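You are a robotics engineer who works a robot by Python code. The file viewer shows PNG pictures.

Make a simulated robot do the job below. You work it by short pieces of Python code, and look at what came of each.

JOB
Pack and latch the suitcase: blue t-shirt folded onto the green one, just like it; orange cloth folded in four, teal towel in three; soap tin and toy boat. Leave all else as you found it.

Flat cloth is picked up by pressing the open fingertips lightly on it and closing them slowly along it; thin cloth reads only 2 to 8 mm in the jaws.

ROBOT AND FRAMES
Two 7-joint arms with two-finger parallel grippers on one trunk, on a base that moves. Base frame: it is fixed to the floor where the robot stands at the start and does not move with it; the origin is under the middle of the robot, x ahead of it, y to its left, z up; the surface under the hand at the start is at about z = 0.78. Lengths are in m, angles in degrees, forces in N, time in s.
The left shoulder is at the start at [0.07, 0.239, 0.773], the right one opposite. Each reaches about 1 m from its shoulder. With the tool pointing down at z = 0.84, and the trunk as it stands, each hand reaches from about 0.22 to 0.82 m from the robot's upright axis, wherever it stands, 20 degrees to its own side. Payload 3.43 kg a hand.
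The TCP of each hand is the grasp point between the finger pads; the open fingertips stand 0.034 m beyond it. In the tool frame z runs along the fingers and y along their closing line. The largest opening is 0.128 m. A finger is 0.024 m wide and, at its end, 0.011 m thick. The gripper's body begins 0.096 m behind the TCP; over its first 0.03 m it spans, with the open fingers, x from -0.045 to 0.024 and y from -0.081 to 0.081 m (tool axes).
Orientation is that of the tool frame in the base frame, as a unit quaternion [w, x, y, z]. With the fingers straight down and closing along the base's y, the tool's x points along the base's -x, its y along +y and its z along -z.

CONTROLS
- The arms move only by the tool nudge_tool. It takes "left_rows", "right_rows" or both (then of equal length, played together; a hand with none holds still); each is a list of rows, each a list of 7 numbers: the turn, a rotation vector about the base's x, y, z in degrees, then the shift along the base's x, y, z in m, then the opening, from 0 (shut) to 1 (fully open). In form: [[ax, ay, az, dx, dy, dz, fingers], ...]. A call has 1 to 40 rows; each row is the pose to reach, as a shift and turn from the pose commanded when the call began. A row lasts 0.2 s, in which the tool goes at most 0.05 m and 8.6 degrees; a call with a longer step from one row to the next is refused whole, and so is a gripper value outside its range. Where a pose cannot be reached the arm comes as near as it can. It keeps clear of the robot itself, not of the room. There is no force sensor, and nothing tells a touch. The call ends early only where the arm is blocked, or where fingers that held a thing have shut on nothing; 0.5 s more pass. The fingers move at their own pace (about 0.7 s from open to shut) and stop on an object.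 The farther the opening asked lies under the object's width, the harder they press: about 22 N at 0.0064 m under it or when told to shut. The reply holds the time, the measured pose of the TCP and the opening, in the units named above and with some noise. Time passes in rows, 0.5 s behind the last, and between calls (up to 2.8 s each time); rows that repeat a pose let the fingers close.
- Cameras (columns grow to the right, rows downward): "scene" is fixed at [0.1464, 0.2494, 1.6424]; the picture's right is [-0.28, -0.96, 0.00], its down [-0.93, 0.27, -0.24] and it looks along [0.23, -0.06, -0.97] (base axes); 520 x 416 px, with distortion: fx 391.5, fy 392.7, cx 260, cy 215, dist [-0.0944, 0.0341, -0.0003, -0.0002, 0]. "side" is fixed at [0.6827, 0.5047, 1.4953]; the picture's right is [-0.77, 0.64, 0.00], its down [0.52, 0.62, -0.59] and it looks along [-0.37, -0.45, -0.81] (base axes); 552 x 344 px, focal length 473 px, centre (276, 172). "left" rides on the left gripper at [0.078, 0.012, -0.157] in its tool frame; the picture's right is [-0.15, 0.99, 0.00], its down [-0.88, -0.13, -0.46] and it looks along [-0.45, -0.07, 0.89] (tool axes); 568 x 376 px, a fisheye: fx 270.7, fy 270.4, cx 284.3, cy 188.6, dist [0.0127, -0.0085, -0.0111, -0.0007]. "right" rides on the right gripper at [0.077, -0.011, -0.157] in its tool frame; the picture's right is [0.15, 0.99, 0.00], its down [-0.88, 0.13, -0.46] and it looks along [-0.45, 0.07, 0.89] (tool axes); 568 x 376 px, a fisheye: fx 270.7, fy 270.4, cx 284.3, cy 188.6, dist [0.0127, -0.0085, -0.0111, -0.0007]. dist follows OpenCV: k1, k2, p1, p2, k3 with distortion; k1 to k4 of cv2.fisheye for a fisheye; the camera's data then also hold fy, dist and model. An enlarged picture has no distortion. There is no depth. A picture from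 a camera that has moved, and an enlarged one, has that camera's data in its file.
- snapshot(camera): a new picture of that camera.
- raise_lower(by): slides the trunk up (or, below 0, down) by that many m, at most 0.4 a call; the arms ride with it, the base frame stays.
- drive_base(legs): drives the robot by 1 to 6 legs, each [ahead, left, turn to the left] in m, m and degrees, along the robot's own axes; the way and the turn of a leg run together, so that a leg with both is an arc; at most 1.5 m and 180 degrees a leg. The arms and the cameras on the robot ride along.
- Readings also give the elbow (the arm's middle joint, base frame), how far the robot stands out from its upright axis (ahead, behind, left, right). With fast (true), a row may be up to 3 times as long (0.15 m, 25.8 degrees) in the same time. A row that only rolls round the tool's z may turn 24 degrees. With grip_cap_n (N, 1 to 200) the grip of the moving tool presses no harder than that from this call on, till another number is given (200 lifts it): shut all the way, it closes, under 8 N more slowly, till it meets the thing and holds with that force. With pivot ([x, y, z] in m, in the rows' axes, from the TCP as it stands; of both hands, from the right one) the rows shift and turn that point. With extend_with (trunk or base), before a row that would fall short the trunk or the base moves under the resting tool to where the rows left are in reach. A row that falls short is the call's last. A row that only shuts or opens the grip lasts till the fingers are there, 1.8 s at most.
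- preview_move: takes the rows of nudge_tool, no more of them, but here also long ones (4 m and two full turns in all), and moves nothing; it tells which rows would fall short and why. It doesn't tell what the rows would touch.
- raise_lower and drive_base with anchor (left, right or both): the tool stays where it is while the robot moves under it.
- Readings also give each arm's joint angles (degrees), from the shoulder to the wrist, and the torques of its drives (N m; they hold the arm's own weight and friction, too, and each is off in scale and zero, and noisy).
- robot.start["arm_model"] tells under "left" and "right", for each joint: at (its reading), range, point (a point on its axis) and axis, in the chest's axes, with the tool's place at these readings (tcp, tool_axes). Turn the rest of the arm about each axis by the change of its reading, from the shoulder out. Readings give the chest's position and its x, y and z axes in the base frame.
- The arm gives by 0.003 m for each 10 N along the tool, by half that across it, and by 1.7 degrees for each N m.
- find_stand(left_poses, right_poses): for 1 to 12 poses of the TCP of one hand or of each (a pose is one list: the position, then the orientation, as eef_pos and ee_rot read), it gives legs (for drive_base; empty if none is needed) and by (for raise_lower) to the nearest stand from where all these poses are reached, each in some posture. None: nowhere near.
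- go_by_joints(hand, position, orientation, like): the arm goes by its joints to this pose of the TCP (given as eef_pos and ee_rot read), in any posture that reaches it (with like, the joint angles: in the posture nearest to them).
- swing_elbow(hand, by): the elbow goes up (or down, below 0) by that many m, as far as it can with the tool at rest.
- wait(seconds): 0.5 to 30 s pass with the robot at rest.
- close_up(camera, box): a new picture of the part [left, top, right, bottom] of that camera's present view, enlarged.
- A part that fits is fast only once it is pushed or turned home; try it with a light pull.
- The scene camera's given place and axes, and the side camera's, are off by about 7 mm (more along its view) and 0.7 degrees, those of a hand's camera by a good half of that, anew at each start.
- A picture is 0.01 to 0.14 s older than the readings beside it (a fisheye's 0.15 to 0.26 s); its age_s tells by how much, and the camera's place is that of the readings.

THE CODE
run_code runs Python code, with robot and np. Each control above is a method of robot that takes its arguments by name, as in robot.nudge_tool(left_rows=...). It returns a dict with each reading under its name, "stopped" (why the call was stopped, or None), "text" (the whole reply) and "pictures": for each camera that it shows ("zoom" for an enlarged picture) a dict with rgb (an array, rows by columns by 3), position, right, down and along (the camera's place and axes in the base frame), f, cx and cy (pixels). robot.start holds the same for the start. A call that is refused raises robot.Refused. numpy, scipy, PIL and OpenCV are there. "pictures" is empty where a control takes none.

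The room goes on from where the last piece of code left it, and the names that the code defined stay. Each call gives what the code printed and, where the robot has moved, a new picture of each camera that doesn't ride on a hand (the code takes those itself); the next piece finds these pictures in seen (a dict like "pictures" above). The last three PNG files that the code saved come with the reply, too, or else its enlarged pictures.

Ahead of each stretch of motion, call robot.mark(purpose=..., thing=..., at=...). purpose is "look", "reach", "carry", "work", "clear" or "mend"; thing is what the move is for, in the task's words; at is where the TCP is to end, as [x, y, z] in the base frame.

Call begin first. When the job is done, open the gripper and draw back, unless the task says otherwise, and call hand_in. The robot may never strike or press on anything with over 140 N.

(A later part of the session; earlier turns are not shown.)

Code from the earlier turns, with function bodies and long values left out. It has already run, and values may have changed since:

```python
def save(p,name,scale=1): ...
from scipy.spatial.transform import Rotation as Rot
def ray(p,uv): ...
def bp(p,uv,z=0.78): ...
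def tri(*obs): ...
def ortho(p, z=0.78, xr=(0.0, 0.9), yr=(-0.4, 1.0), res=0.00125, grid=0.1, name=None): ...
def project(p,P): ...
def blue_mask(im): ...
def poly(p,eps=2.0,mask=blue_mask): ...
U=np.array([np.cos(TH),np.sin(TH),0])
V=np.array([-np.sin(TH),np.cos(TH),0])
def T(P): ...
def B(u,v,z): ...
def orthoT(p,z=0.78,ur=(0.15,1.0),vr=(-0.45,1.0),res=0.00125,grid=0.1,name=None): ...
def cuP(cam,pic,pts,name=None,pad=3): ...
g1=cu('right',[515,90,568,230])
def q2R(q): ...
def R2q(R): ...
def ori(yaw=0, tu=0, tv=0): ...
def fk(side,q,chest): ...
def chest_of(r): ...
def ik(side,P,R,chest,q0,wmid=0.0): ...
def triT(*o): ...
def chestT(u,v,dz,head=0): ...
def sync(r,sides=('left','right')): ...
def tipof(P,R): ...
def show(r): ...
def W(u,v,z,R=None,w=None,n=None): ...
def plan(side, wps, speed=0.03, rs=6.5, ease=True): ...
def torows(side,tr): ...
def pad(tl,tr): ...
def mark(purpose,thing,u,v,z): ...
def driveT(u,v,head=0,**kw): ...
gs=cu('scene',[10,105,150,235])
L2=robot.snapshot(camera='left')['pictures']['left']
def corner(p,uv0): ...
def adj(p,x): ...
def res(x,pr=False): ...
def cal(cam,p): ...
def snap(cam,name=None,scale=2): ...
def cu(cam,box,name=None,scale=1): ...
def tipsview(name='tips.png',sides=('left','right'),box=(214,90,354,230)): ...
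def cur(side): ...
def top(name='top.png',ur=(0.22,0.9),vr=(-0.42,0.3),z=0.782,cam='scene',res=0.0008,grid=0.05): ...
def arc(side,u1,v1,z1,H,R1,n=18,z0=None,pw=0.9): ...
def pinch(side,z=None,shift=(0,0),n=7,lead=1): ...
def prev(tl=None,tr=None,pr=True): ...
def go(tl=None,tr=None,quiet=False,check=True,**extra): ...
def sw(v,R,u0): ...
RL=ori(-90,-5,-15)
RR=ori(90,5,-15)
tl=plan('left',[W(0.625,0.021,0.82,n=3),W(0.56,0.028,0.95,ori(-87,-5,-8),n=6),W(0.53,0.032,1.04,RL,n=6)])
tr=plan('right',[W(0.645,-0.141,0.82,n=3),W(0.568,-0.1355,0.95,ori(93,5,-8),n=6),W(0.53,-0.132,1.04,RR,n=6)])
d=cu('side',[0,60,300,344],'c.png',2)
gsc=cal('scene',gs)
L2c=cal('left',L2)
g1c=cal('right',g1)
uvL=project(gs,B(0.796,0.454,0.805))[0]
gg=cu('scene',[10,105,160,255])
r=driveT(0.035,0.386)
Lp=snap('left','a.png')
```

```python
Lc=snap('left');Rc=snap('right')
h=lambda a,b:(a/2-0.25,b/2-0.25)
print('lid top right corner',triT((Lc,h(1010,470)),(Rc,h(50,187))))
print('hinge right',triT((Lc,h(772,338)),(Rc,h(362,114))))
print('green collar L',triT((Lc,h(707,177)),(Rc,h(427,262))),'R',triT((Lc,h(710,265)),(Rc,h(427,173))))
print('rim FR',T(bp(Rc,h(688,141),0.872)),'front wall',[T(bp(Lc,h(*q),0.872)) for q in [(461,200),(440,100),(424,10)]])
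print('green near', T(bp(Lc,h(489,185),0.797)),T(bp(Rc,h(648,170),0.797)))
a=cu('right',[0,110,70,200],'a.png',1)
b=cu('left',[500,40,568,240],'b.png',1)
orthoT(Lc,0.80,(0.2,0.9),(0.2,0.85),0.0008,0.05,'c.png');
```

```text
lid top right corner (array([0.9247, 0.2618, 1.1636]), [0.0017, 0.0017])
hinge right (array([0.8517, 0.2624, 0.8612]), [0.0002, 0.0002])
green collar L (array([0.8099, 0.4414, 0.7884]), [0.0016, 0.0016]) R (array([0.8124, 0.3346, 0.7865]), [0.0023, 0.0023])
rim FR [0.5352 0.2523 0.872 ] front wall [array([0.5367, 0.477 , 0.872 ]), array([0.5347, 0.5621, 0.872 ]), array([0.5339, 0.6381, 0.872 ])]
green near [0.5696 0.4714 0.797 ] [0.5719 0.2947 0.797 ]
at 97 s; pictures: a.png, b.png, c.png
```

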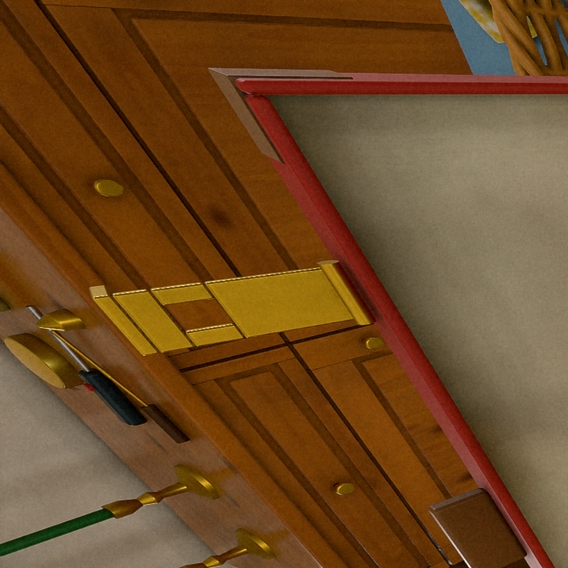

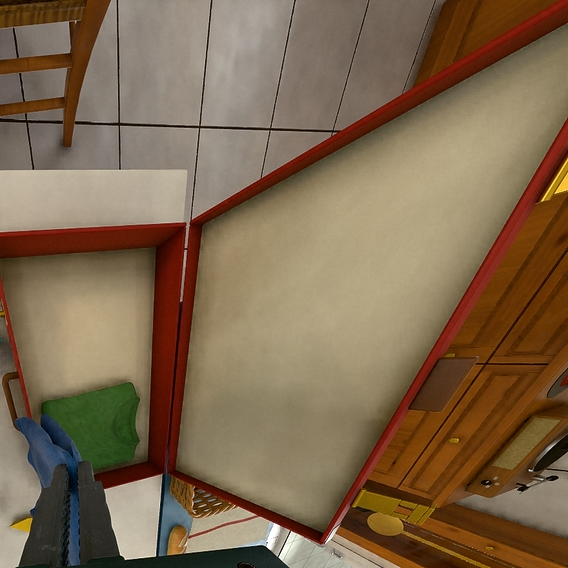

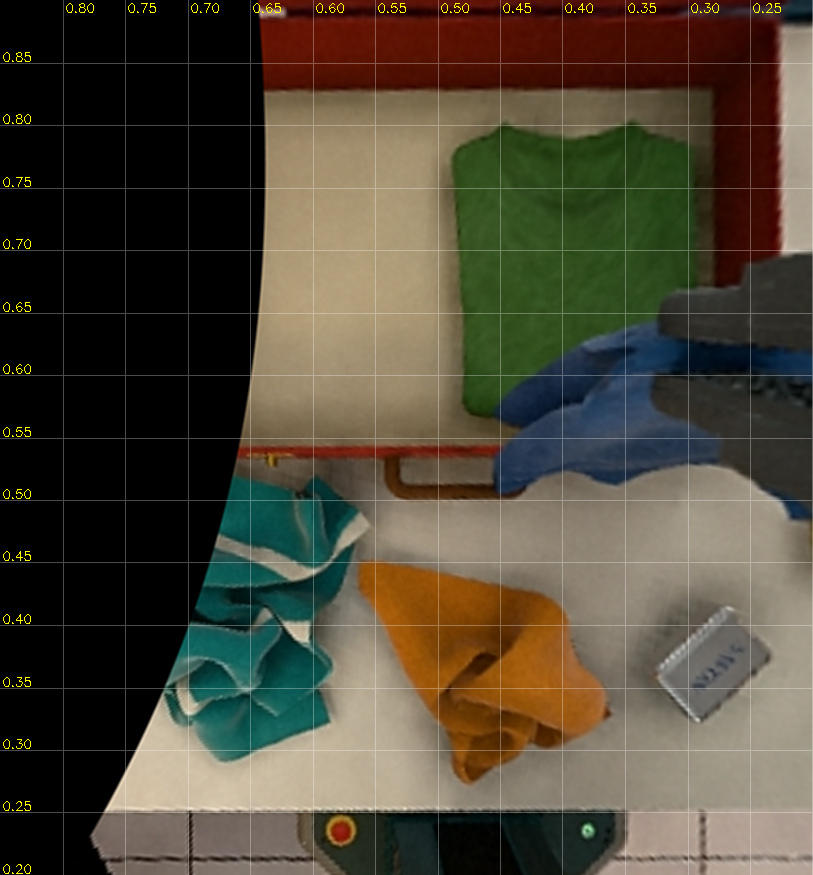

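```python
def layw(v,y,t):
    return [W(0.66,v,1.135,ori(y,t,-20),n=5),W(0.79,v,1.085,ori(y,t,-27),n=7),W(0.820,v,1.045,ori(y,t,-28),n=4),W(0.815,v,1.015,n=3),W(0.778,v,0.998,ori(y,t,-25),n=3),
            W(0.68,v,0.912,ori(y,t,-14),n=7),W(0.592,v,0.832,ori(y,t,-3),n=7)]
tl=plan('left',layw(0.4665,-90,-5));tr=plan('right',layw(0.3025,90,5))
mark('carry','folded blue t-shirt onto the green one',0.592,0.4665,0.832)
r=go(tl,tr)
Lp=snap('left','a.png');Rp=snap('right','b.png');p=top('c.png',ur=(0.5,0.9),vr=(0.22,0.6),z=0.81,res=0.0005)
```

```text
left tip [0.5919 0.4658 0.8318] err mm [-0.2 -0.6 -0.2] deg 0.1 w 0.0078 q [109.0, 29.7, -99.9, 110.1, 103.3, -78.7, -11.4] tq [22.93, -1.25, 10.12, -2.62, 0.28, 0.01, 0.03]
right tip [0.5913 0.3017 0.8321] err mm [-0.7 -0.9  0.1] deg 0.2 w 0.0081 q [110.1, 30.7, -101.3, 110.6, 103.8, -77.7, -12.2] tq [23.49, -2.28, 9.01, -2.86, 0.23, -0.3, -0.22]
base [0.0339 0.3881] -0.1 chest z 1.0069 t 105.2
at 108 s; pictures: scene, side, a.png, b.png, c.png
```

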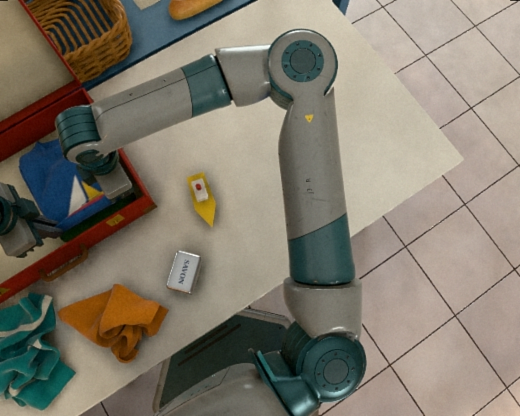

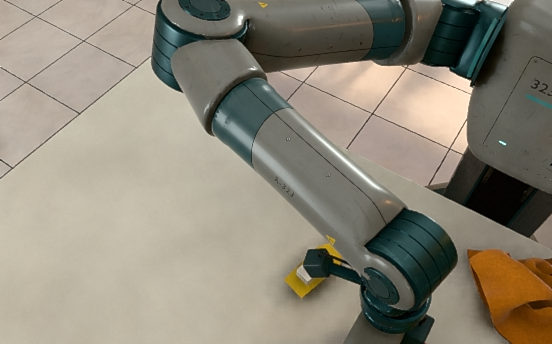

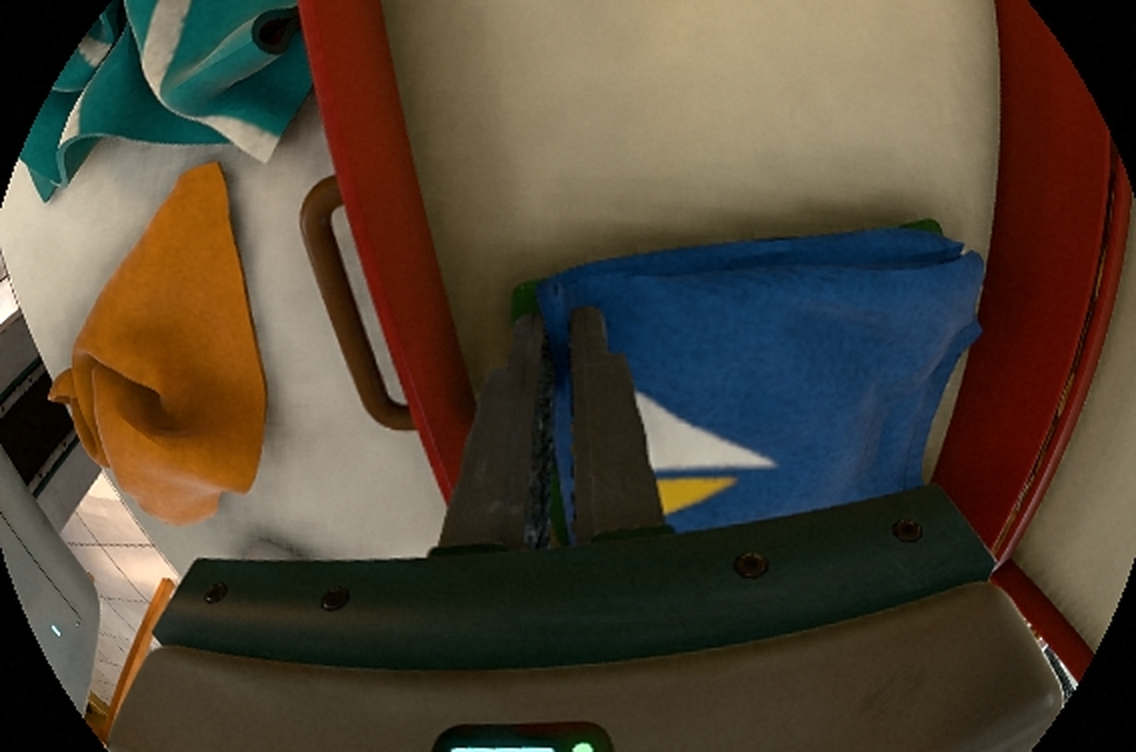

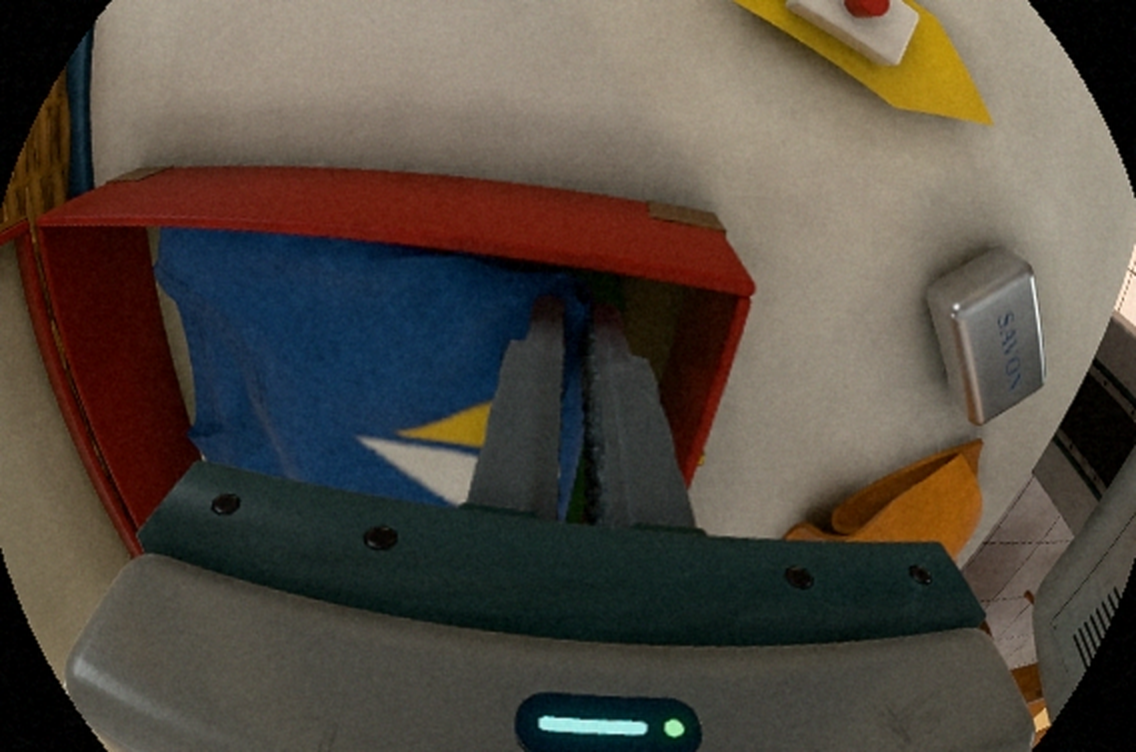

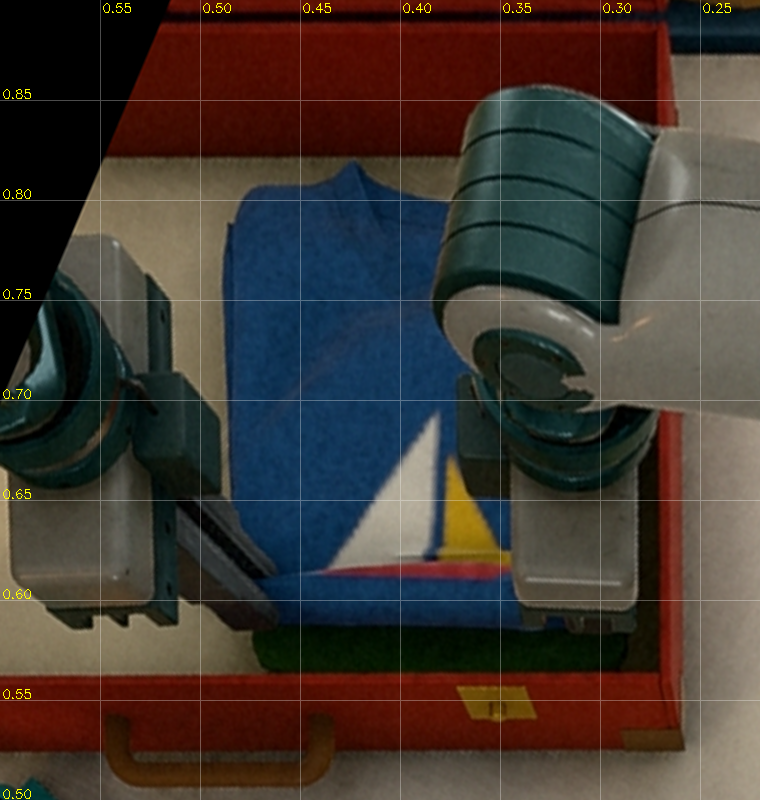

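```python
tl=plan('left',[W(0.577,0.4665,0.823,ori(-90,-5,0),n=3),W(0.579,0.4665,0.823,w=0.026,n=2),W(0.577,0.4665,0.85,n=3),W(0.57,0.475,0.91,w=0.036,n=3)])
tr=plan('right',[W(0.577,0.3025,0.823,ori(90,5,0),n=3),W(0.579,0.3025,0.823,w=0.026,n=2),W(0.577,0.3025,0.85,n=3),W(0.57,0.30,0.91,w=0.036,n=3)])
mark('clear','folded blue t-shirt',0.57,0.475,0.91)
r=go(tl,tr)
Lp=snap('left','a.png');p=top('c.png',ur=(0.5,0.9),vr=(0.22,0.6),z=0.81,res=0.0005)
q=cu('left',[230,110,450,290],'b.png',2)
```

```text
left tip [0.5699 0.4744 0.9096] err mm [-0.1 -0.7 -0.4] deg 0.2 w 0.036 q [114.9, 30.5, -95.8, 107.8, 113.5, -85.5, -13.9] tq [22.97, -2.82, 9.7, -3.86, 0.26, 0.08, 0.05]
right tip [0.5699 0.3    0.9095] err mm [-0.1 -0.1 -0.5] deg 0.2 w 0.036 q [116.1, 30.8, -97.4, 107.9, 114.2, -84.2, -14.4] tq [23.67, -2.35, 9.53, -3.21, 0.21, -0.08, -0.2]
base [0.0339 0.3881] -0.1 chest z 1.0074 t 116.7
at 117 s; pictures: scene, side, a.png, c.png, b.png
```

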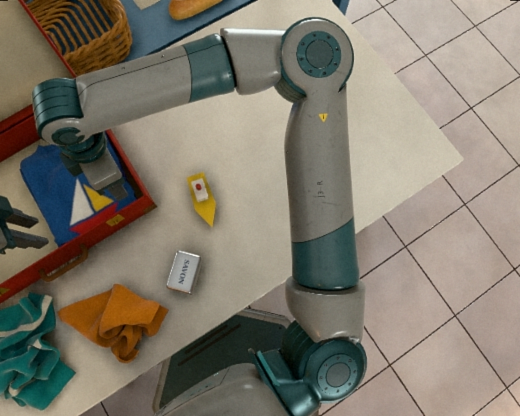

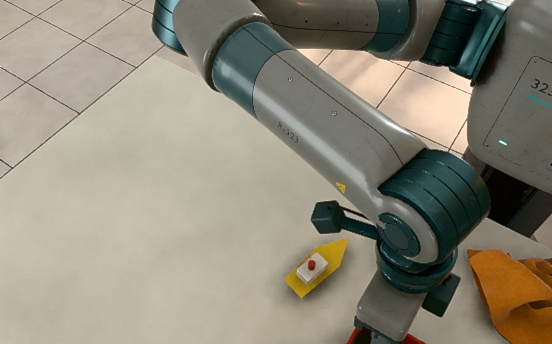

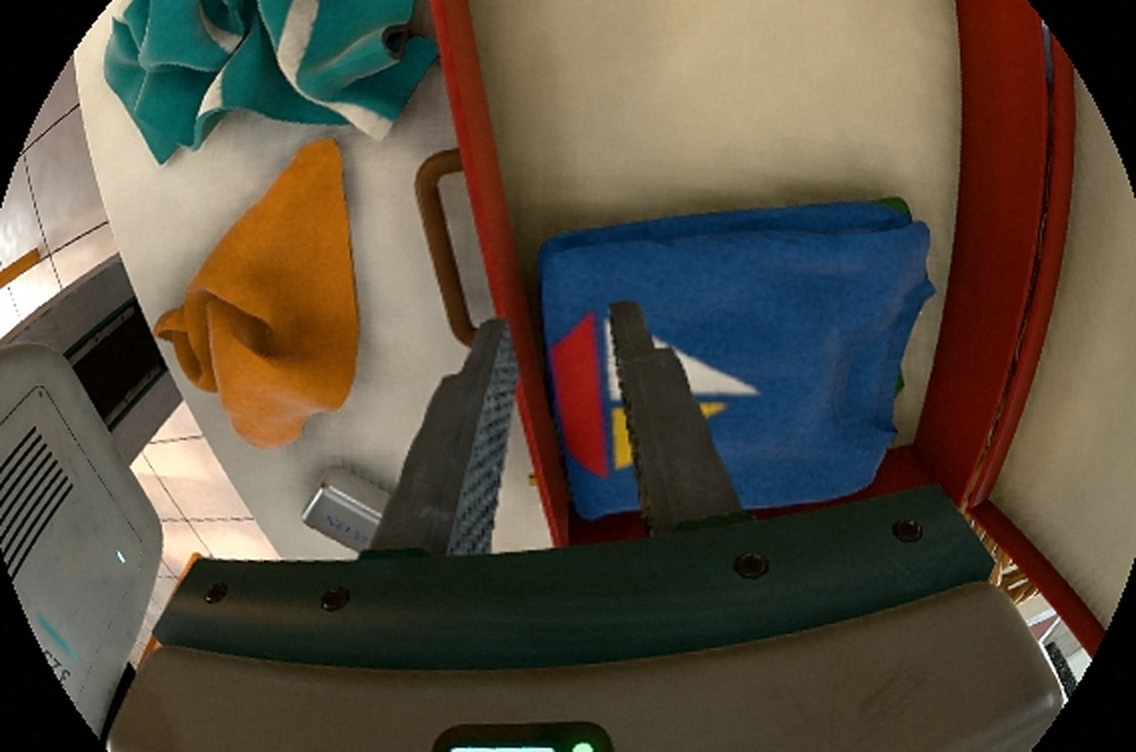

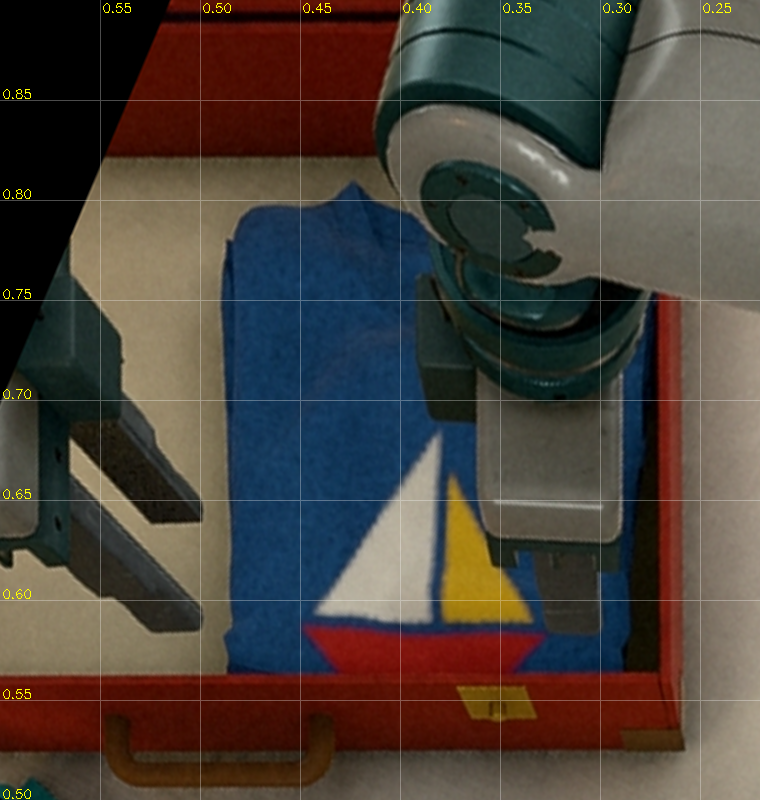

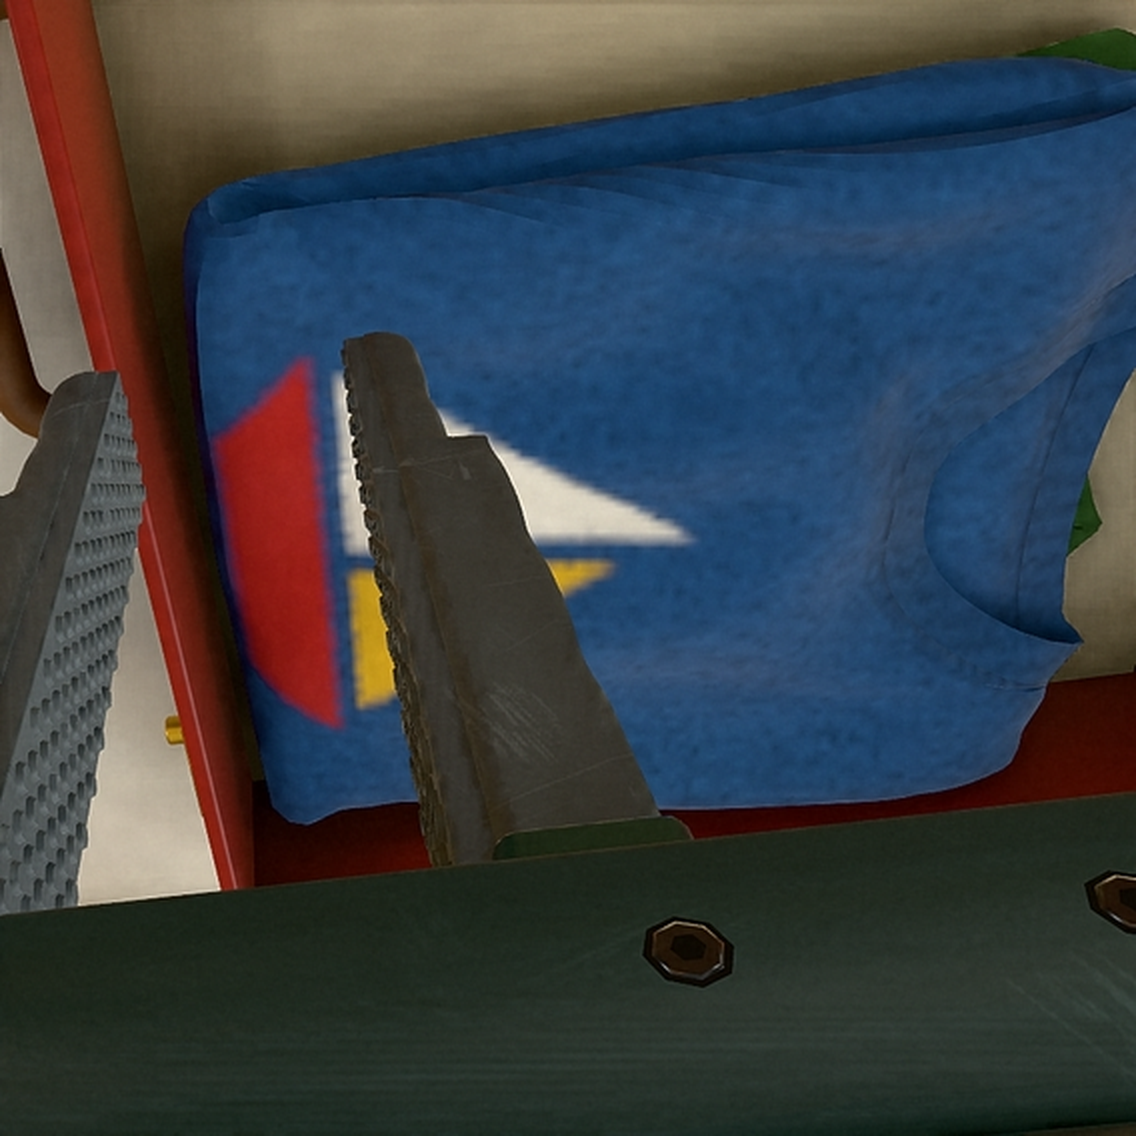

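```python
o1=cu('scene',[52,275,175,370],'a.png',2)
o2=cu('left',[70,60,190,235],'b.png',2)
Rp=snap('right')
uv=project(Rp,[B(0.27,0.35,0.79),B(0.46,0.35,0.79),B(0.27,0.58,0.79),B(0.46,0.58,0.79)]);print(uv)
o3=cu('right',[uv[:,0].min(),uv[:,1].min(),uv[:,0].max(),uv[:,1].max()],'c.png',2)
o4=cu('side',[460,235,552,344])
```

```text
[[474.51170358 188.97945232]
 [366.26520108 169.97565807]
 [416.27592503 286.07819963]
 [325.25108403 283.24911901]]
at 117 s; pictures: a.png, b.png, c.png
```

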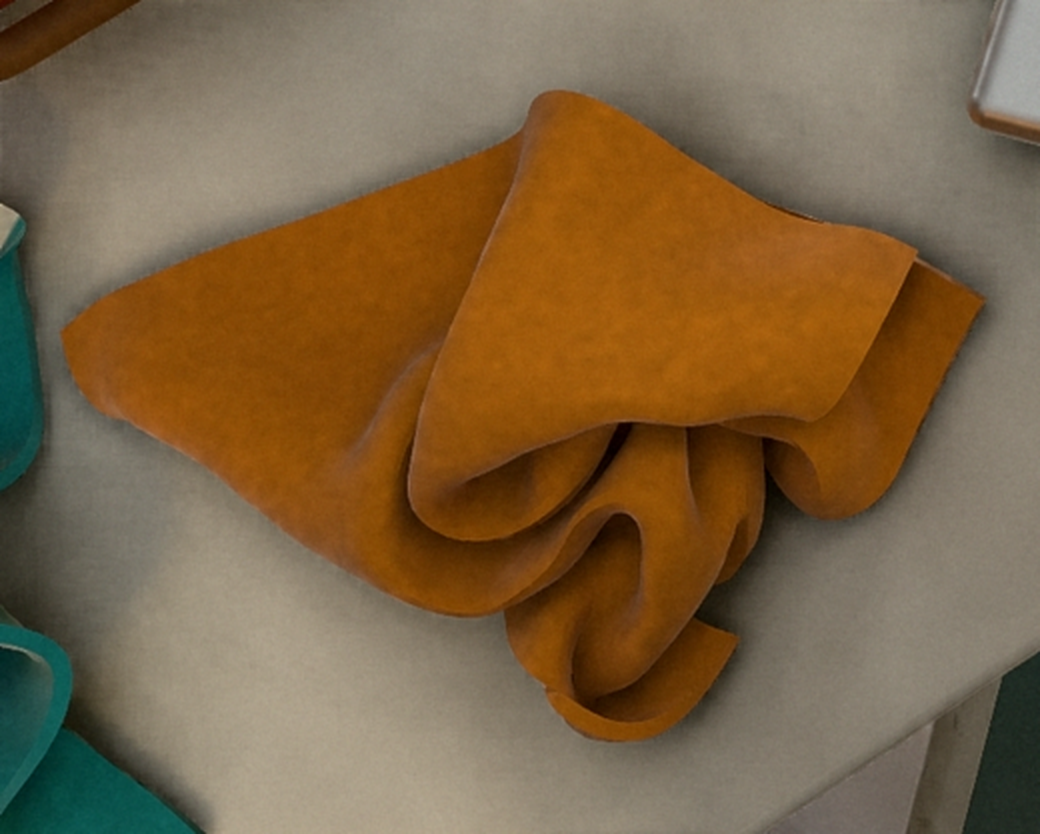

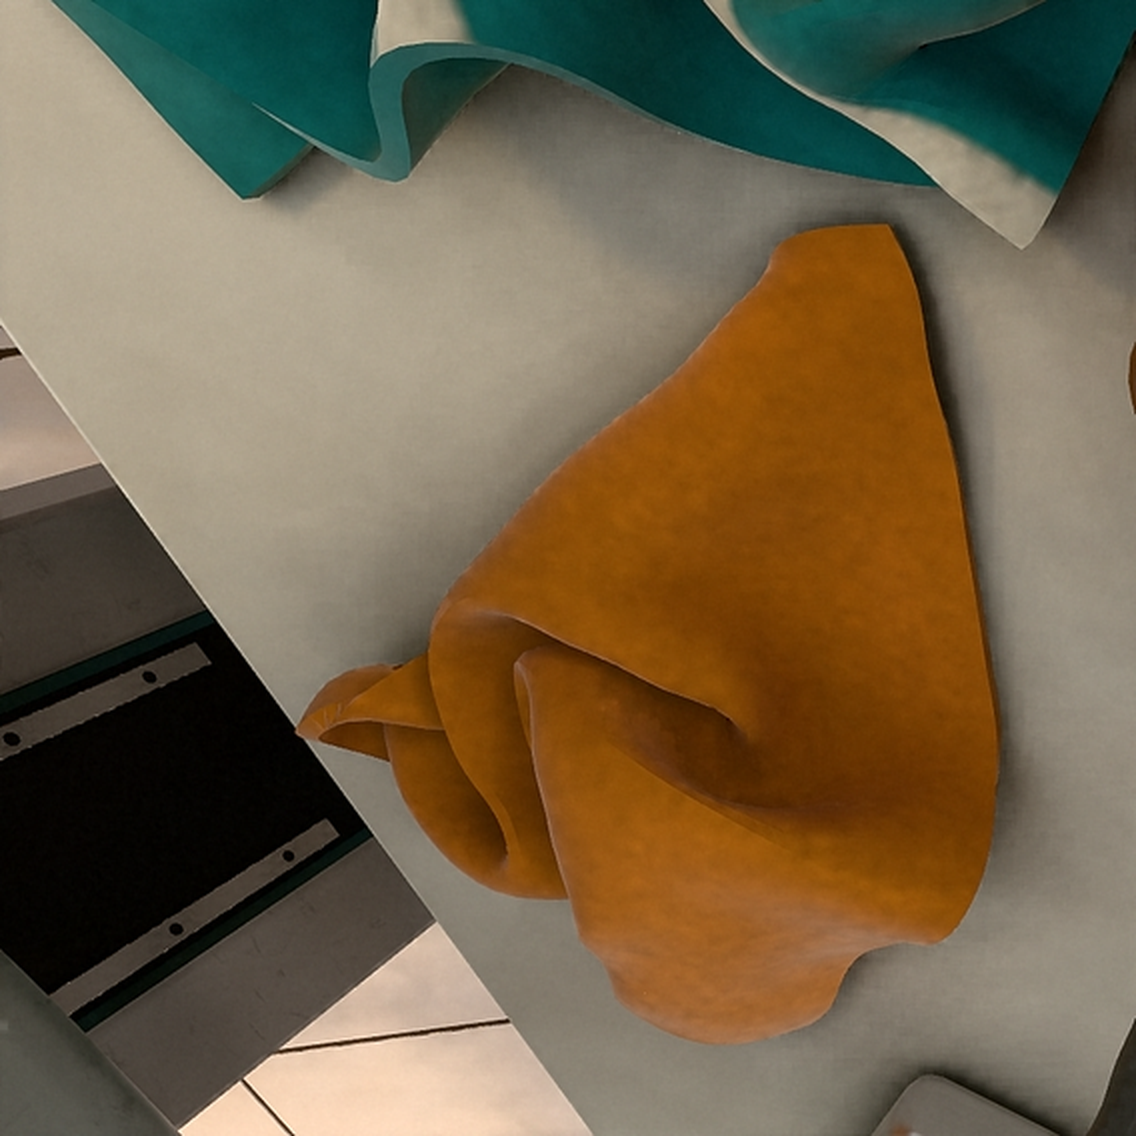

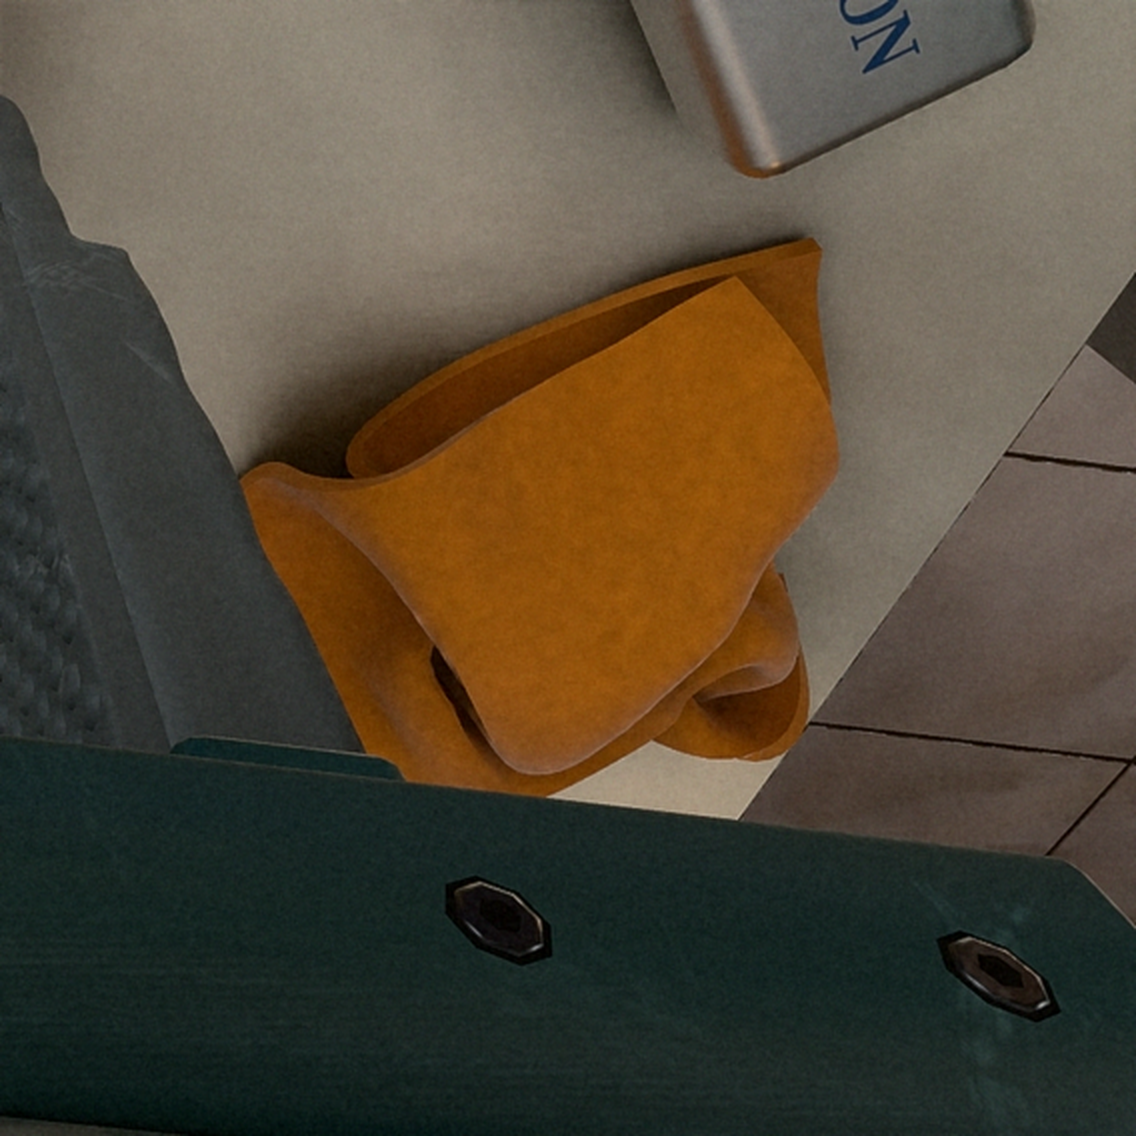

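```python
save(o4,'a.png',2)
print('P1',triT((o1,h(61,333)),(o2,h(889,226))))
print('P2',triT((o1,h(918,250)),(o3,h(737,278))))
print('P3',triT((o1,h(985,299)),(o3,h(821,250))))
print('P4',triT((o1,h(738,636)),(o3,h(783,574))))
print('hump',triT((o1,h(552,92)),(o3,h(268,468))))
def curve3d(pa,ca,pb,cb,n=12):
    # match two polylines by epipolar geometry
    def dens(c,m):
        c=np.array([h(*x) for x in c]);s=np.r_[0,np.cumsum(np.linalg.norm(np.diff(c,axis=0),axis=1))];t=np.linspace(0,s[-1],m)
        return np.stack([np.interp(t,s,c[:,0]),np.interp(t,s,c[:,1])],-1)
    A=dens(ca,n);Bc=dens(cb,400);rb=ray(pb,Bc);base=np.array(pb['position'])-np.array(pa['position']);out=[]
    for i,a in enumerate(A):
        nrm=np.cross(ray(pa,a)[0],base);nrm/=np.linalg.norm(nrm)
        j=np.argmin(np.abs(rb@nrm)+0.01*np.abs(np.linspace(0,1,400)-i/(n-1)));out.append(triT((pa,a),(pb,Bc[j]))[0])
    return np.array(out)
e=curve3d(o1,[(918,250),(870,230),(820,222),(770,203),(700,165),(630,115),(580,93),(552,92)],o3,[(737,278),(680,308),(620,345),(560,375),(480,420),(410,470),(360,485),(310,480),(268,466)],8);print(e)
e2=curve3d(o1,[(918,250),(890,310),(860,370),(825,418)],o3,[(737,278),(780,325),(820,385),(838,440),(836,475)],5);print(e2)
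orthoT(o1,0.79,(0.24,0.5),(0.32,0.6),0.0003,0.02,'b.png');
```

```text
P1 (array([0.4482, 0.5614, 0.7812]), [0.0001, 0.0001])
P2 (array([0.3427, 0.3593, 0.7898]), [0.0001, 0.0001])
P3 (array([0.323 , 0.352 , 0.7841]), [0.0002, 0.0002])
P4 (array([0.2838, 0.4465, 0.7845]), [0.0004, 0.0004])
hump (array([0.4316, 0.422 , 0.7952]), [0.0026, 0.0026])
[[0.3427 0.3595 0.7897]
 [0.3545 0.3681 0.7928]
 [0.3649 0.3785 0.7946]
 [0.3769 0.3867 0.7978]
 [0.3893 0.3933 0.8032]
 [0.4017 0.3977 0.8112]
 [0.4134 0.403  0.8188]
 [0.4263 0.4157 0.8099]]
[[0.3426 0.3593 0.7904]
 [0.3337 0.3664 0.8041]
 [0.3262 0.3747 0.8112]
 [0.3199 0.3839 0.8142]
 [0.3152 0.394  0.8137]]
at 117 s; pictures: a.png, b.png
```

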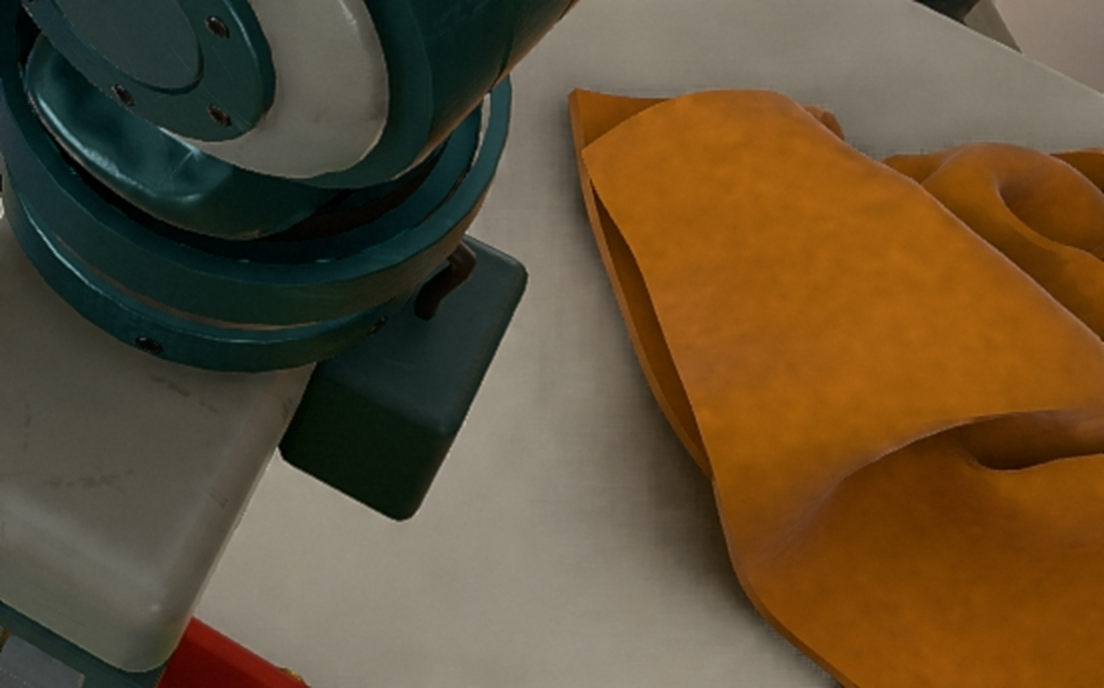

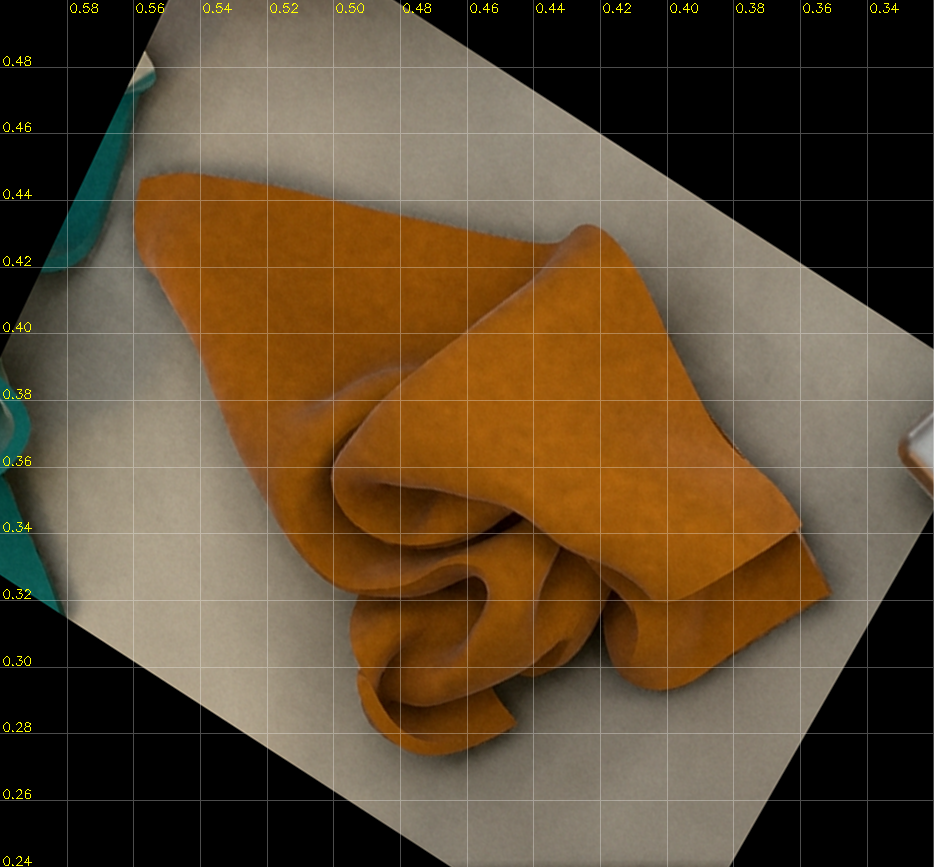

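```python
mark('reach','orange cloth: two neighbouring corners',0.43,0.542,0.78)
RL=ori(-98,-5);RR=Rot.from_rotvec(np.radians(5)*(np.cos(np.radians(-50))*U+np.sin(np.radians(-50))*V))*ori(40)
print(T(RR.apply([0,0,1])),T(RL.apply([0,0,1])))
tl=plan('left',[W(0.48,0.525,0.90,RL,0.030,n=5),W(0.430,0.542,0.82,n=6)])
tr=plan('right',[W(0.43,0.335,0.90,ori(60,5),0.034,n=5),W(0.348,0.3785,0.845,RR,n=6)])
r=go(tl,tr)
tv_=tipsview('a.png',box=(194,60,374,230))
```

```text
[ 0.0668  0.056  -0.9962] [ 0.     -0.0872 -0.9962]
left tip [0.4298 0.5413 0.8201] err mm [-0.2 -0.6  0.1] deg 0.2 w 0.03 q [111.7, 43.8, -98.7, 139.4, 104.6, -77.5, -4.6] tq [17.55, -4.09, 8.31, -3.06, 0.11, 0.2, 0.12]
right tip [0.3473 0.3783 0.8447] err mm [-0.7 -0.2 -0.3] deg 0.1 w 0.036 q [129.4, 12.8, -102.5, 141.5, 108.9, -58.9, 80.5] tq [17.38, 2.12, 5.89, -3.45, 0.0, -0.08, -0.22]
base [0.0339 0.3881] -0.1 chest z 1.008 t 120.2
at 120 s; pictures: scene, side, a.png
```

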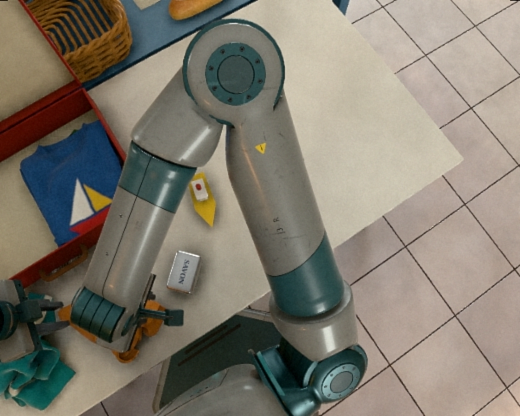

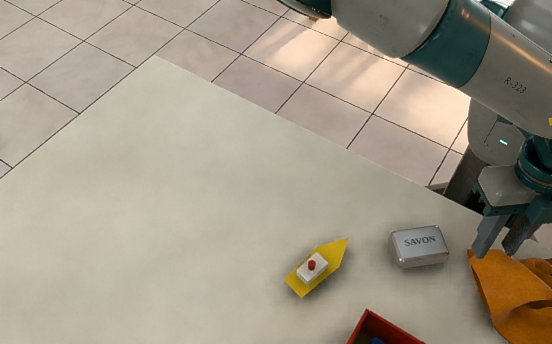

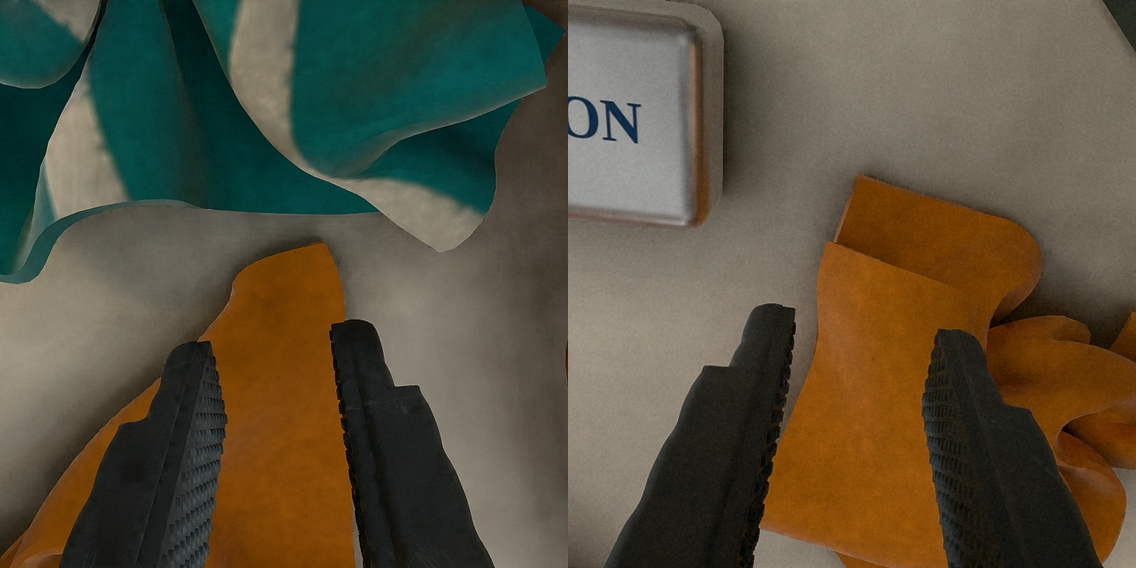

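```python
print('P1',triT((o1,h(61,333)),(tv_[0],(326,243))),'P2',triT((o1,h(918,250)),(tv_[1],(259,241))))
tl=plan('left',[W(0.430,0.543,0.79,n=3),W(0.430,0.543,0.781,n=2)])
tr=plan('right',[W(0.351,0.375,0.805,n=3),W(0.351,0.375,0.791,n=2)])
r=go(tl,tr)
tv_=tipsview('a.png',box=(194,60,374,230));o4=cu('side',[450,215,552,320],'b.png',2)
```

```text
P1 (array([0.4488, 0.5609, 0.782 ]), [0.0008, 0.0008]) P2 (array([0.34 , 0.356, 0.807]), [0.0001, 0.0001])
left tip [0.4299 0.5416 0.7843] err mm [-0.1 -1.2  3.3] deg 0.2 w 0.03 q [107.4, 43.7, -101.2, 140.4, 98.3, -75.9, -3.1] tq [15.05, -3.12, 5.3, -0.95, 0.28, 0.03, 0.06]
right tip [0.3505 0.376  0.7941] err mm [-0.5  0.8  3.1] deg 0.3 w 0.0357 q [125.1, 10.0, -109.0, 143.7, 97.3, -55.5, 87.1] tq [15.47, 1.14, 3.15, -0.79, 0.15, -0.05, -0.13]
base [0.0339 0.3881] -0.1 chest z 1.0084 t 121.6
at 122 s; pictures: scene, side, a.png, b.png
```

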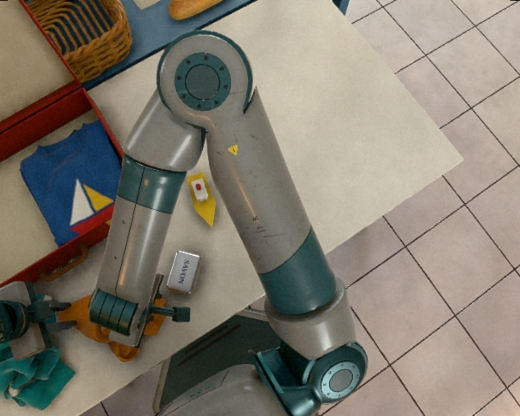

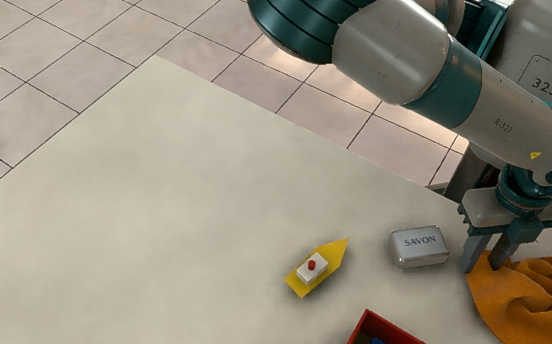

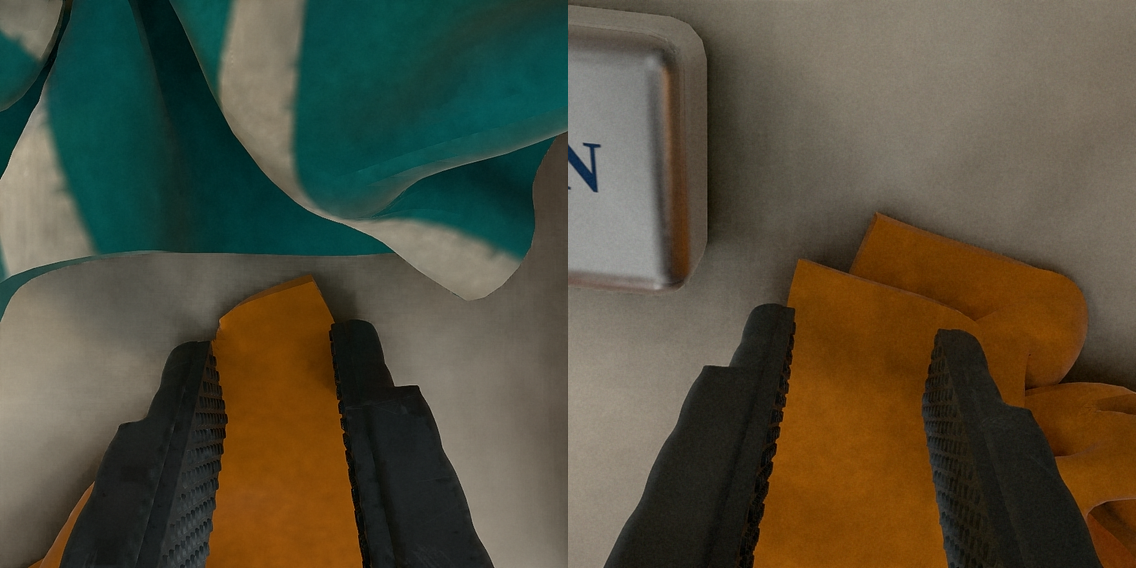

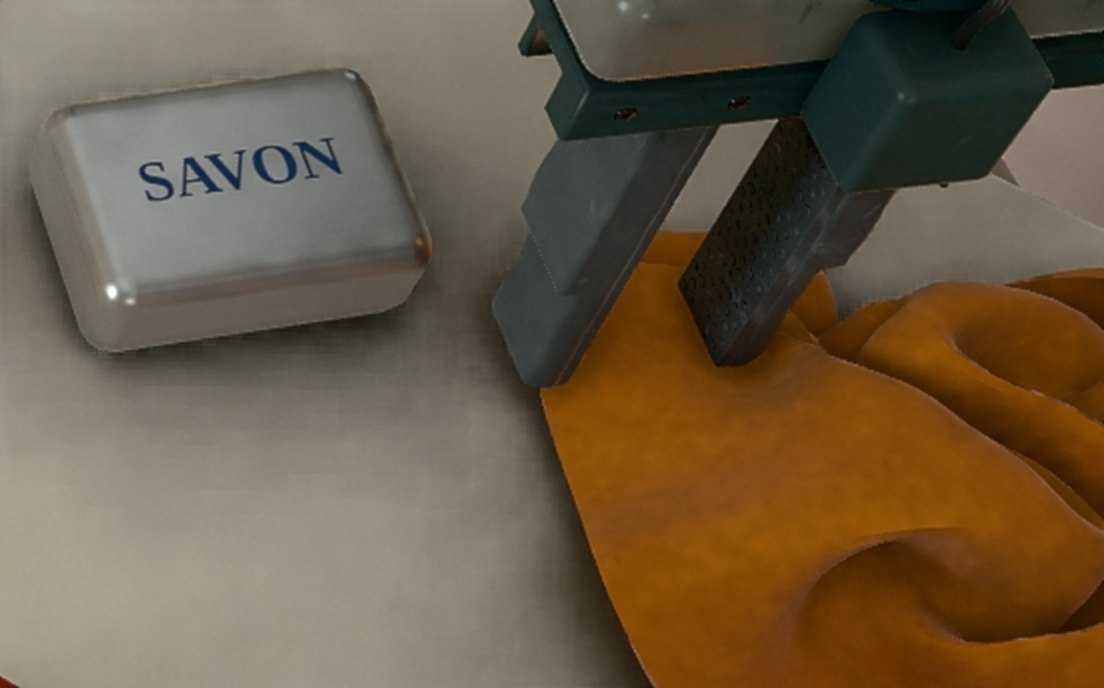

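```python
def dirT(a): return np.cos(np.radians(a))*U+np.sin(np.radians(a))*V
RR2=Rot.from_rotvec(np.radians(10)*dirT(40))*RR
tr=plan('right',[W(0.3535,0.372,0.792,Rot.from_rotvec(np.radians(5)*dirT(40))*RR,0.043,n=1),W(0.3535,0.372,0.7885,RR2,0.043,n=2)])
r=go(None,tr)
tv_=tipsview('a.png',box=(194,60,374,230))
```

```text
left tip [0.4299 0.5417 0.7842] err mm [ 0.  -1.3  3.2] deg 0.2 w 0.03 q [107.5, 43.7, -101.2, 140.4, 98.5, -76.0, -3.2] tq [15.66, -3.62, 5.46, -0.99, 0.22, 0.17, 0.06]
right tip [0.3528 0.3727 0.7901] err mm [-0.8  0.6  1.5] deg 0.3 w 0.0432 q [120.2, 19.0, -109.9, 143.8, 97.2, -51.3, 79.3] tq [17.86, -0.24, 4.45, -1.27, -0.07, -0.27, -0.29]
base [0.0339 0.3881] -0.1 chest z 1.008 t 122.6
at 123 s; pictures: scene, side, a.png
```

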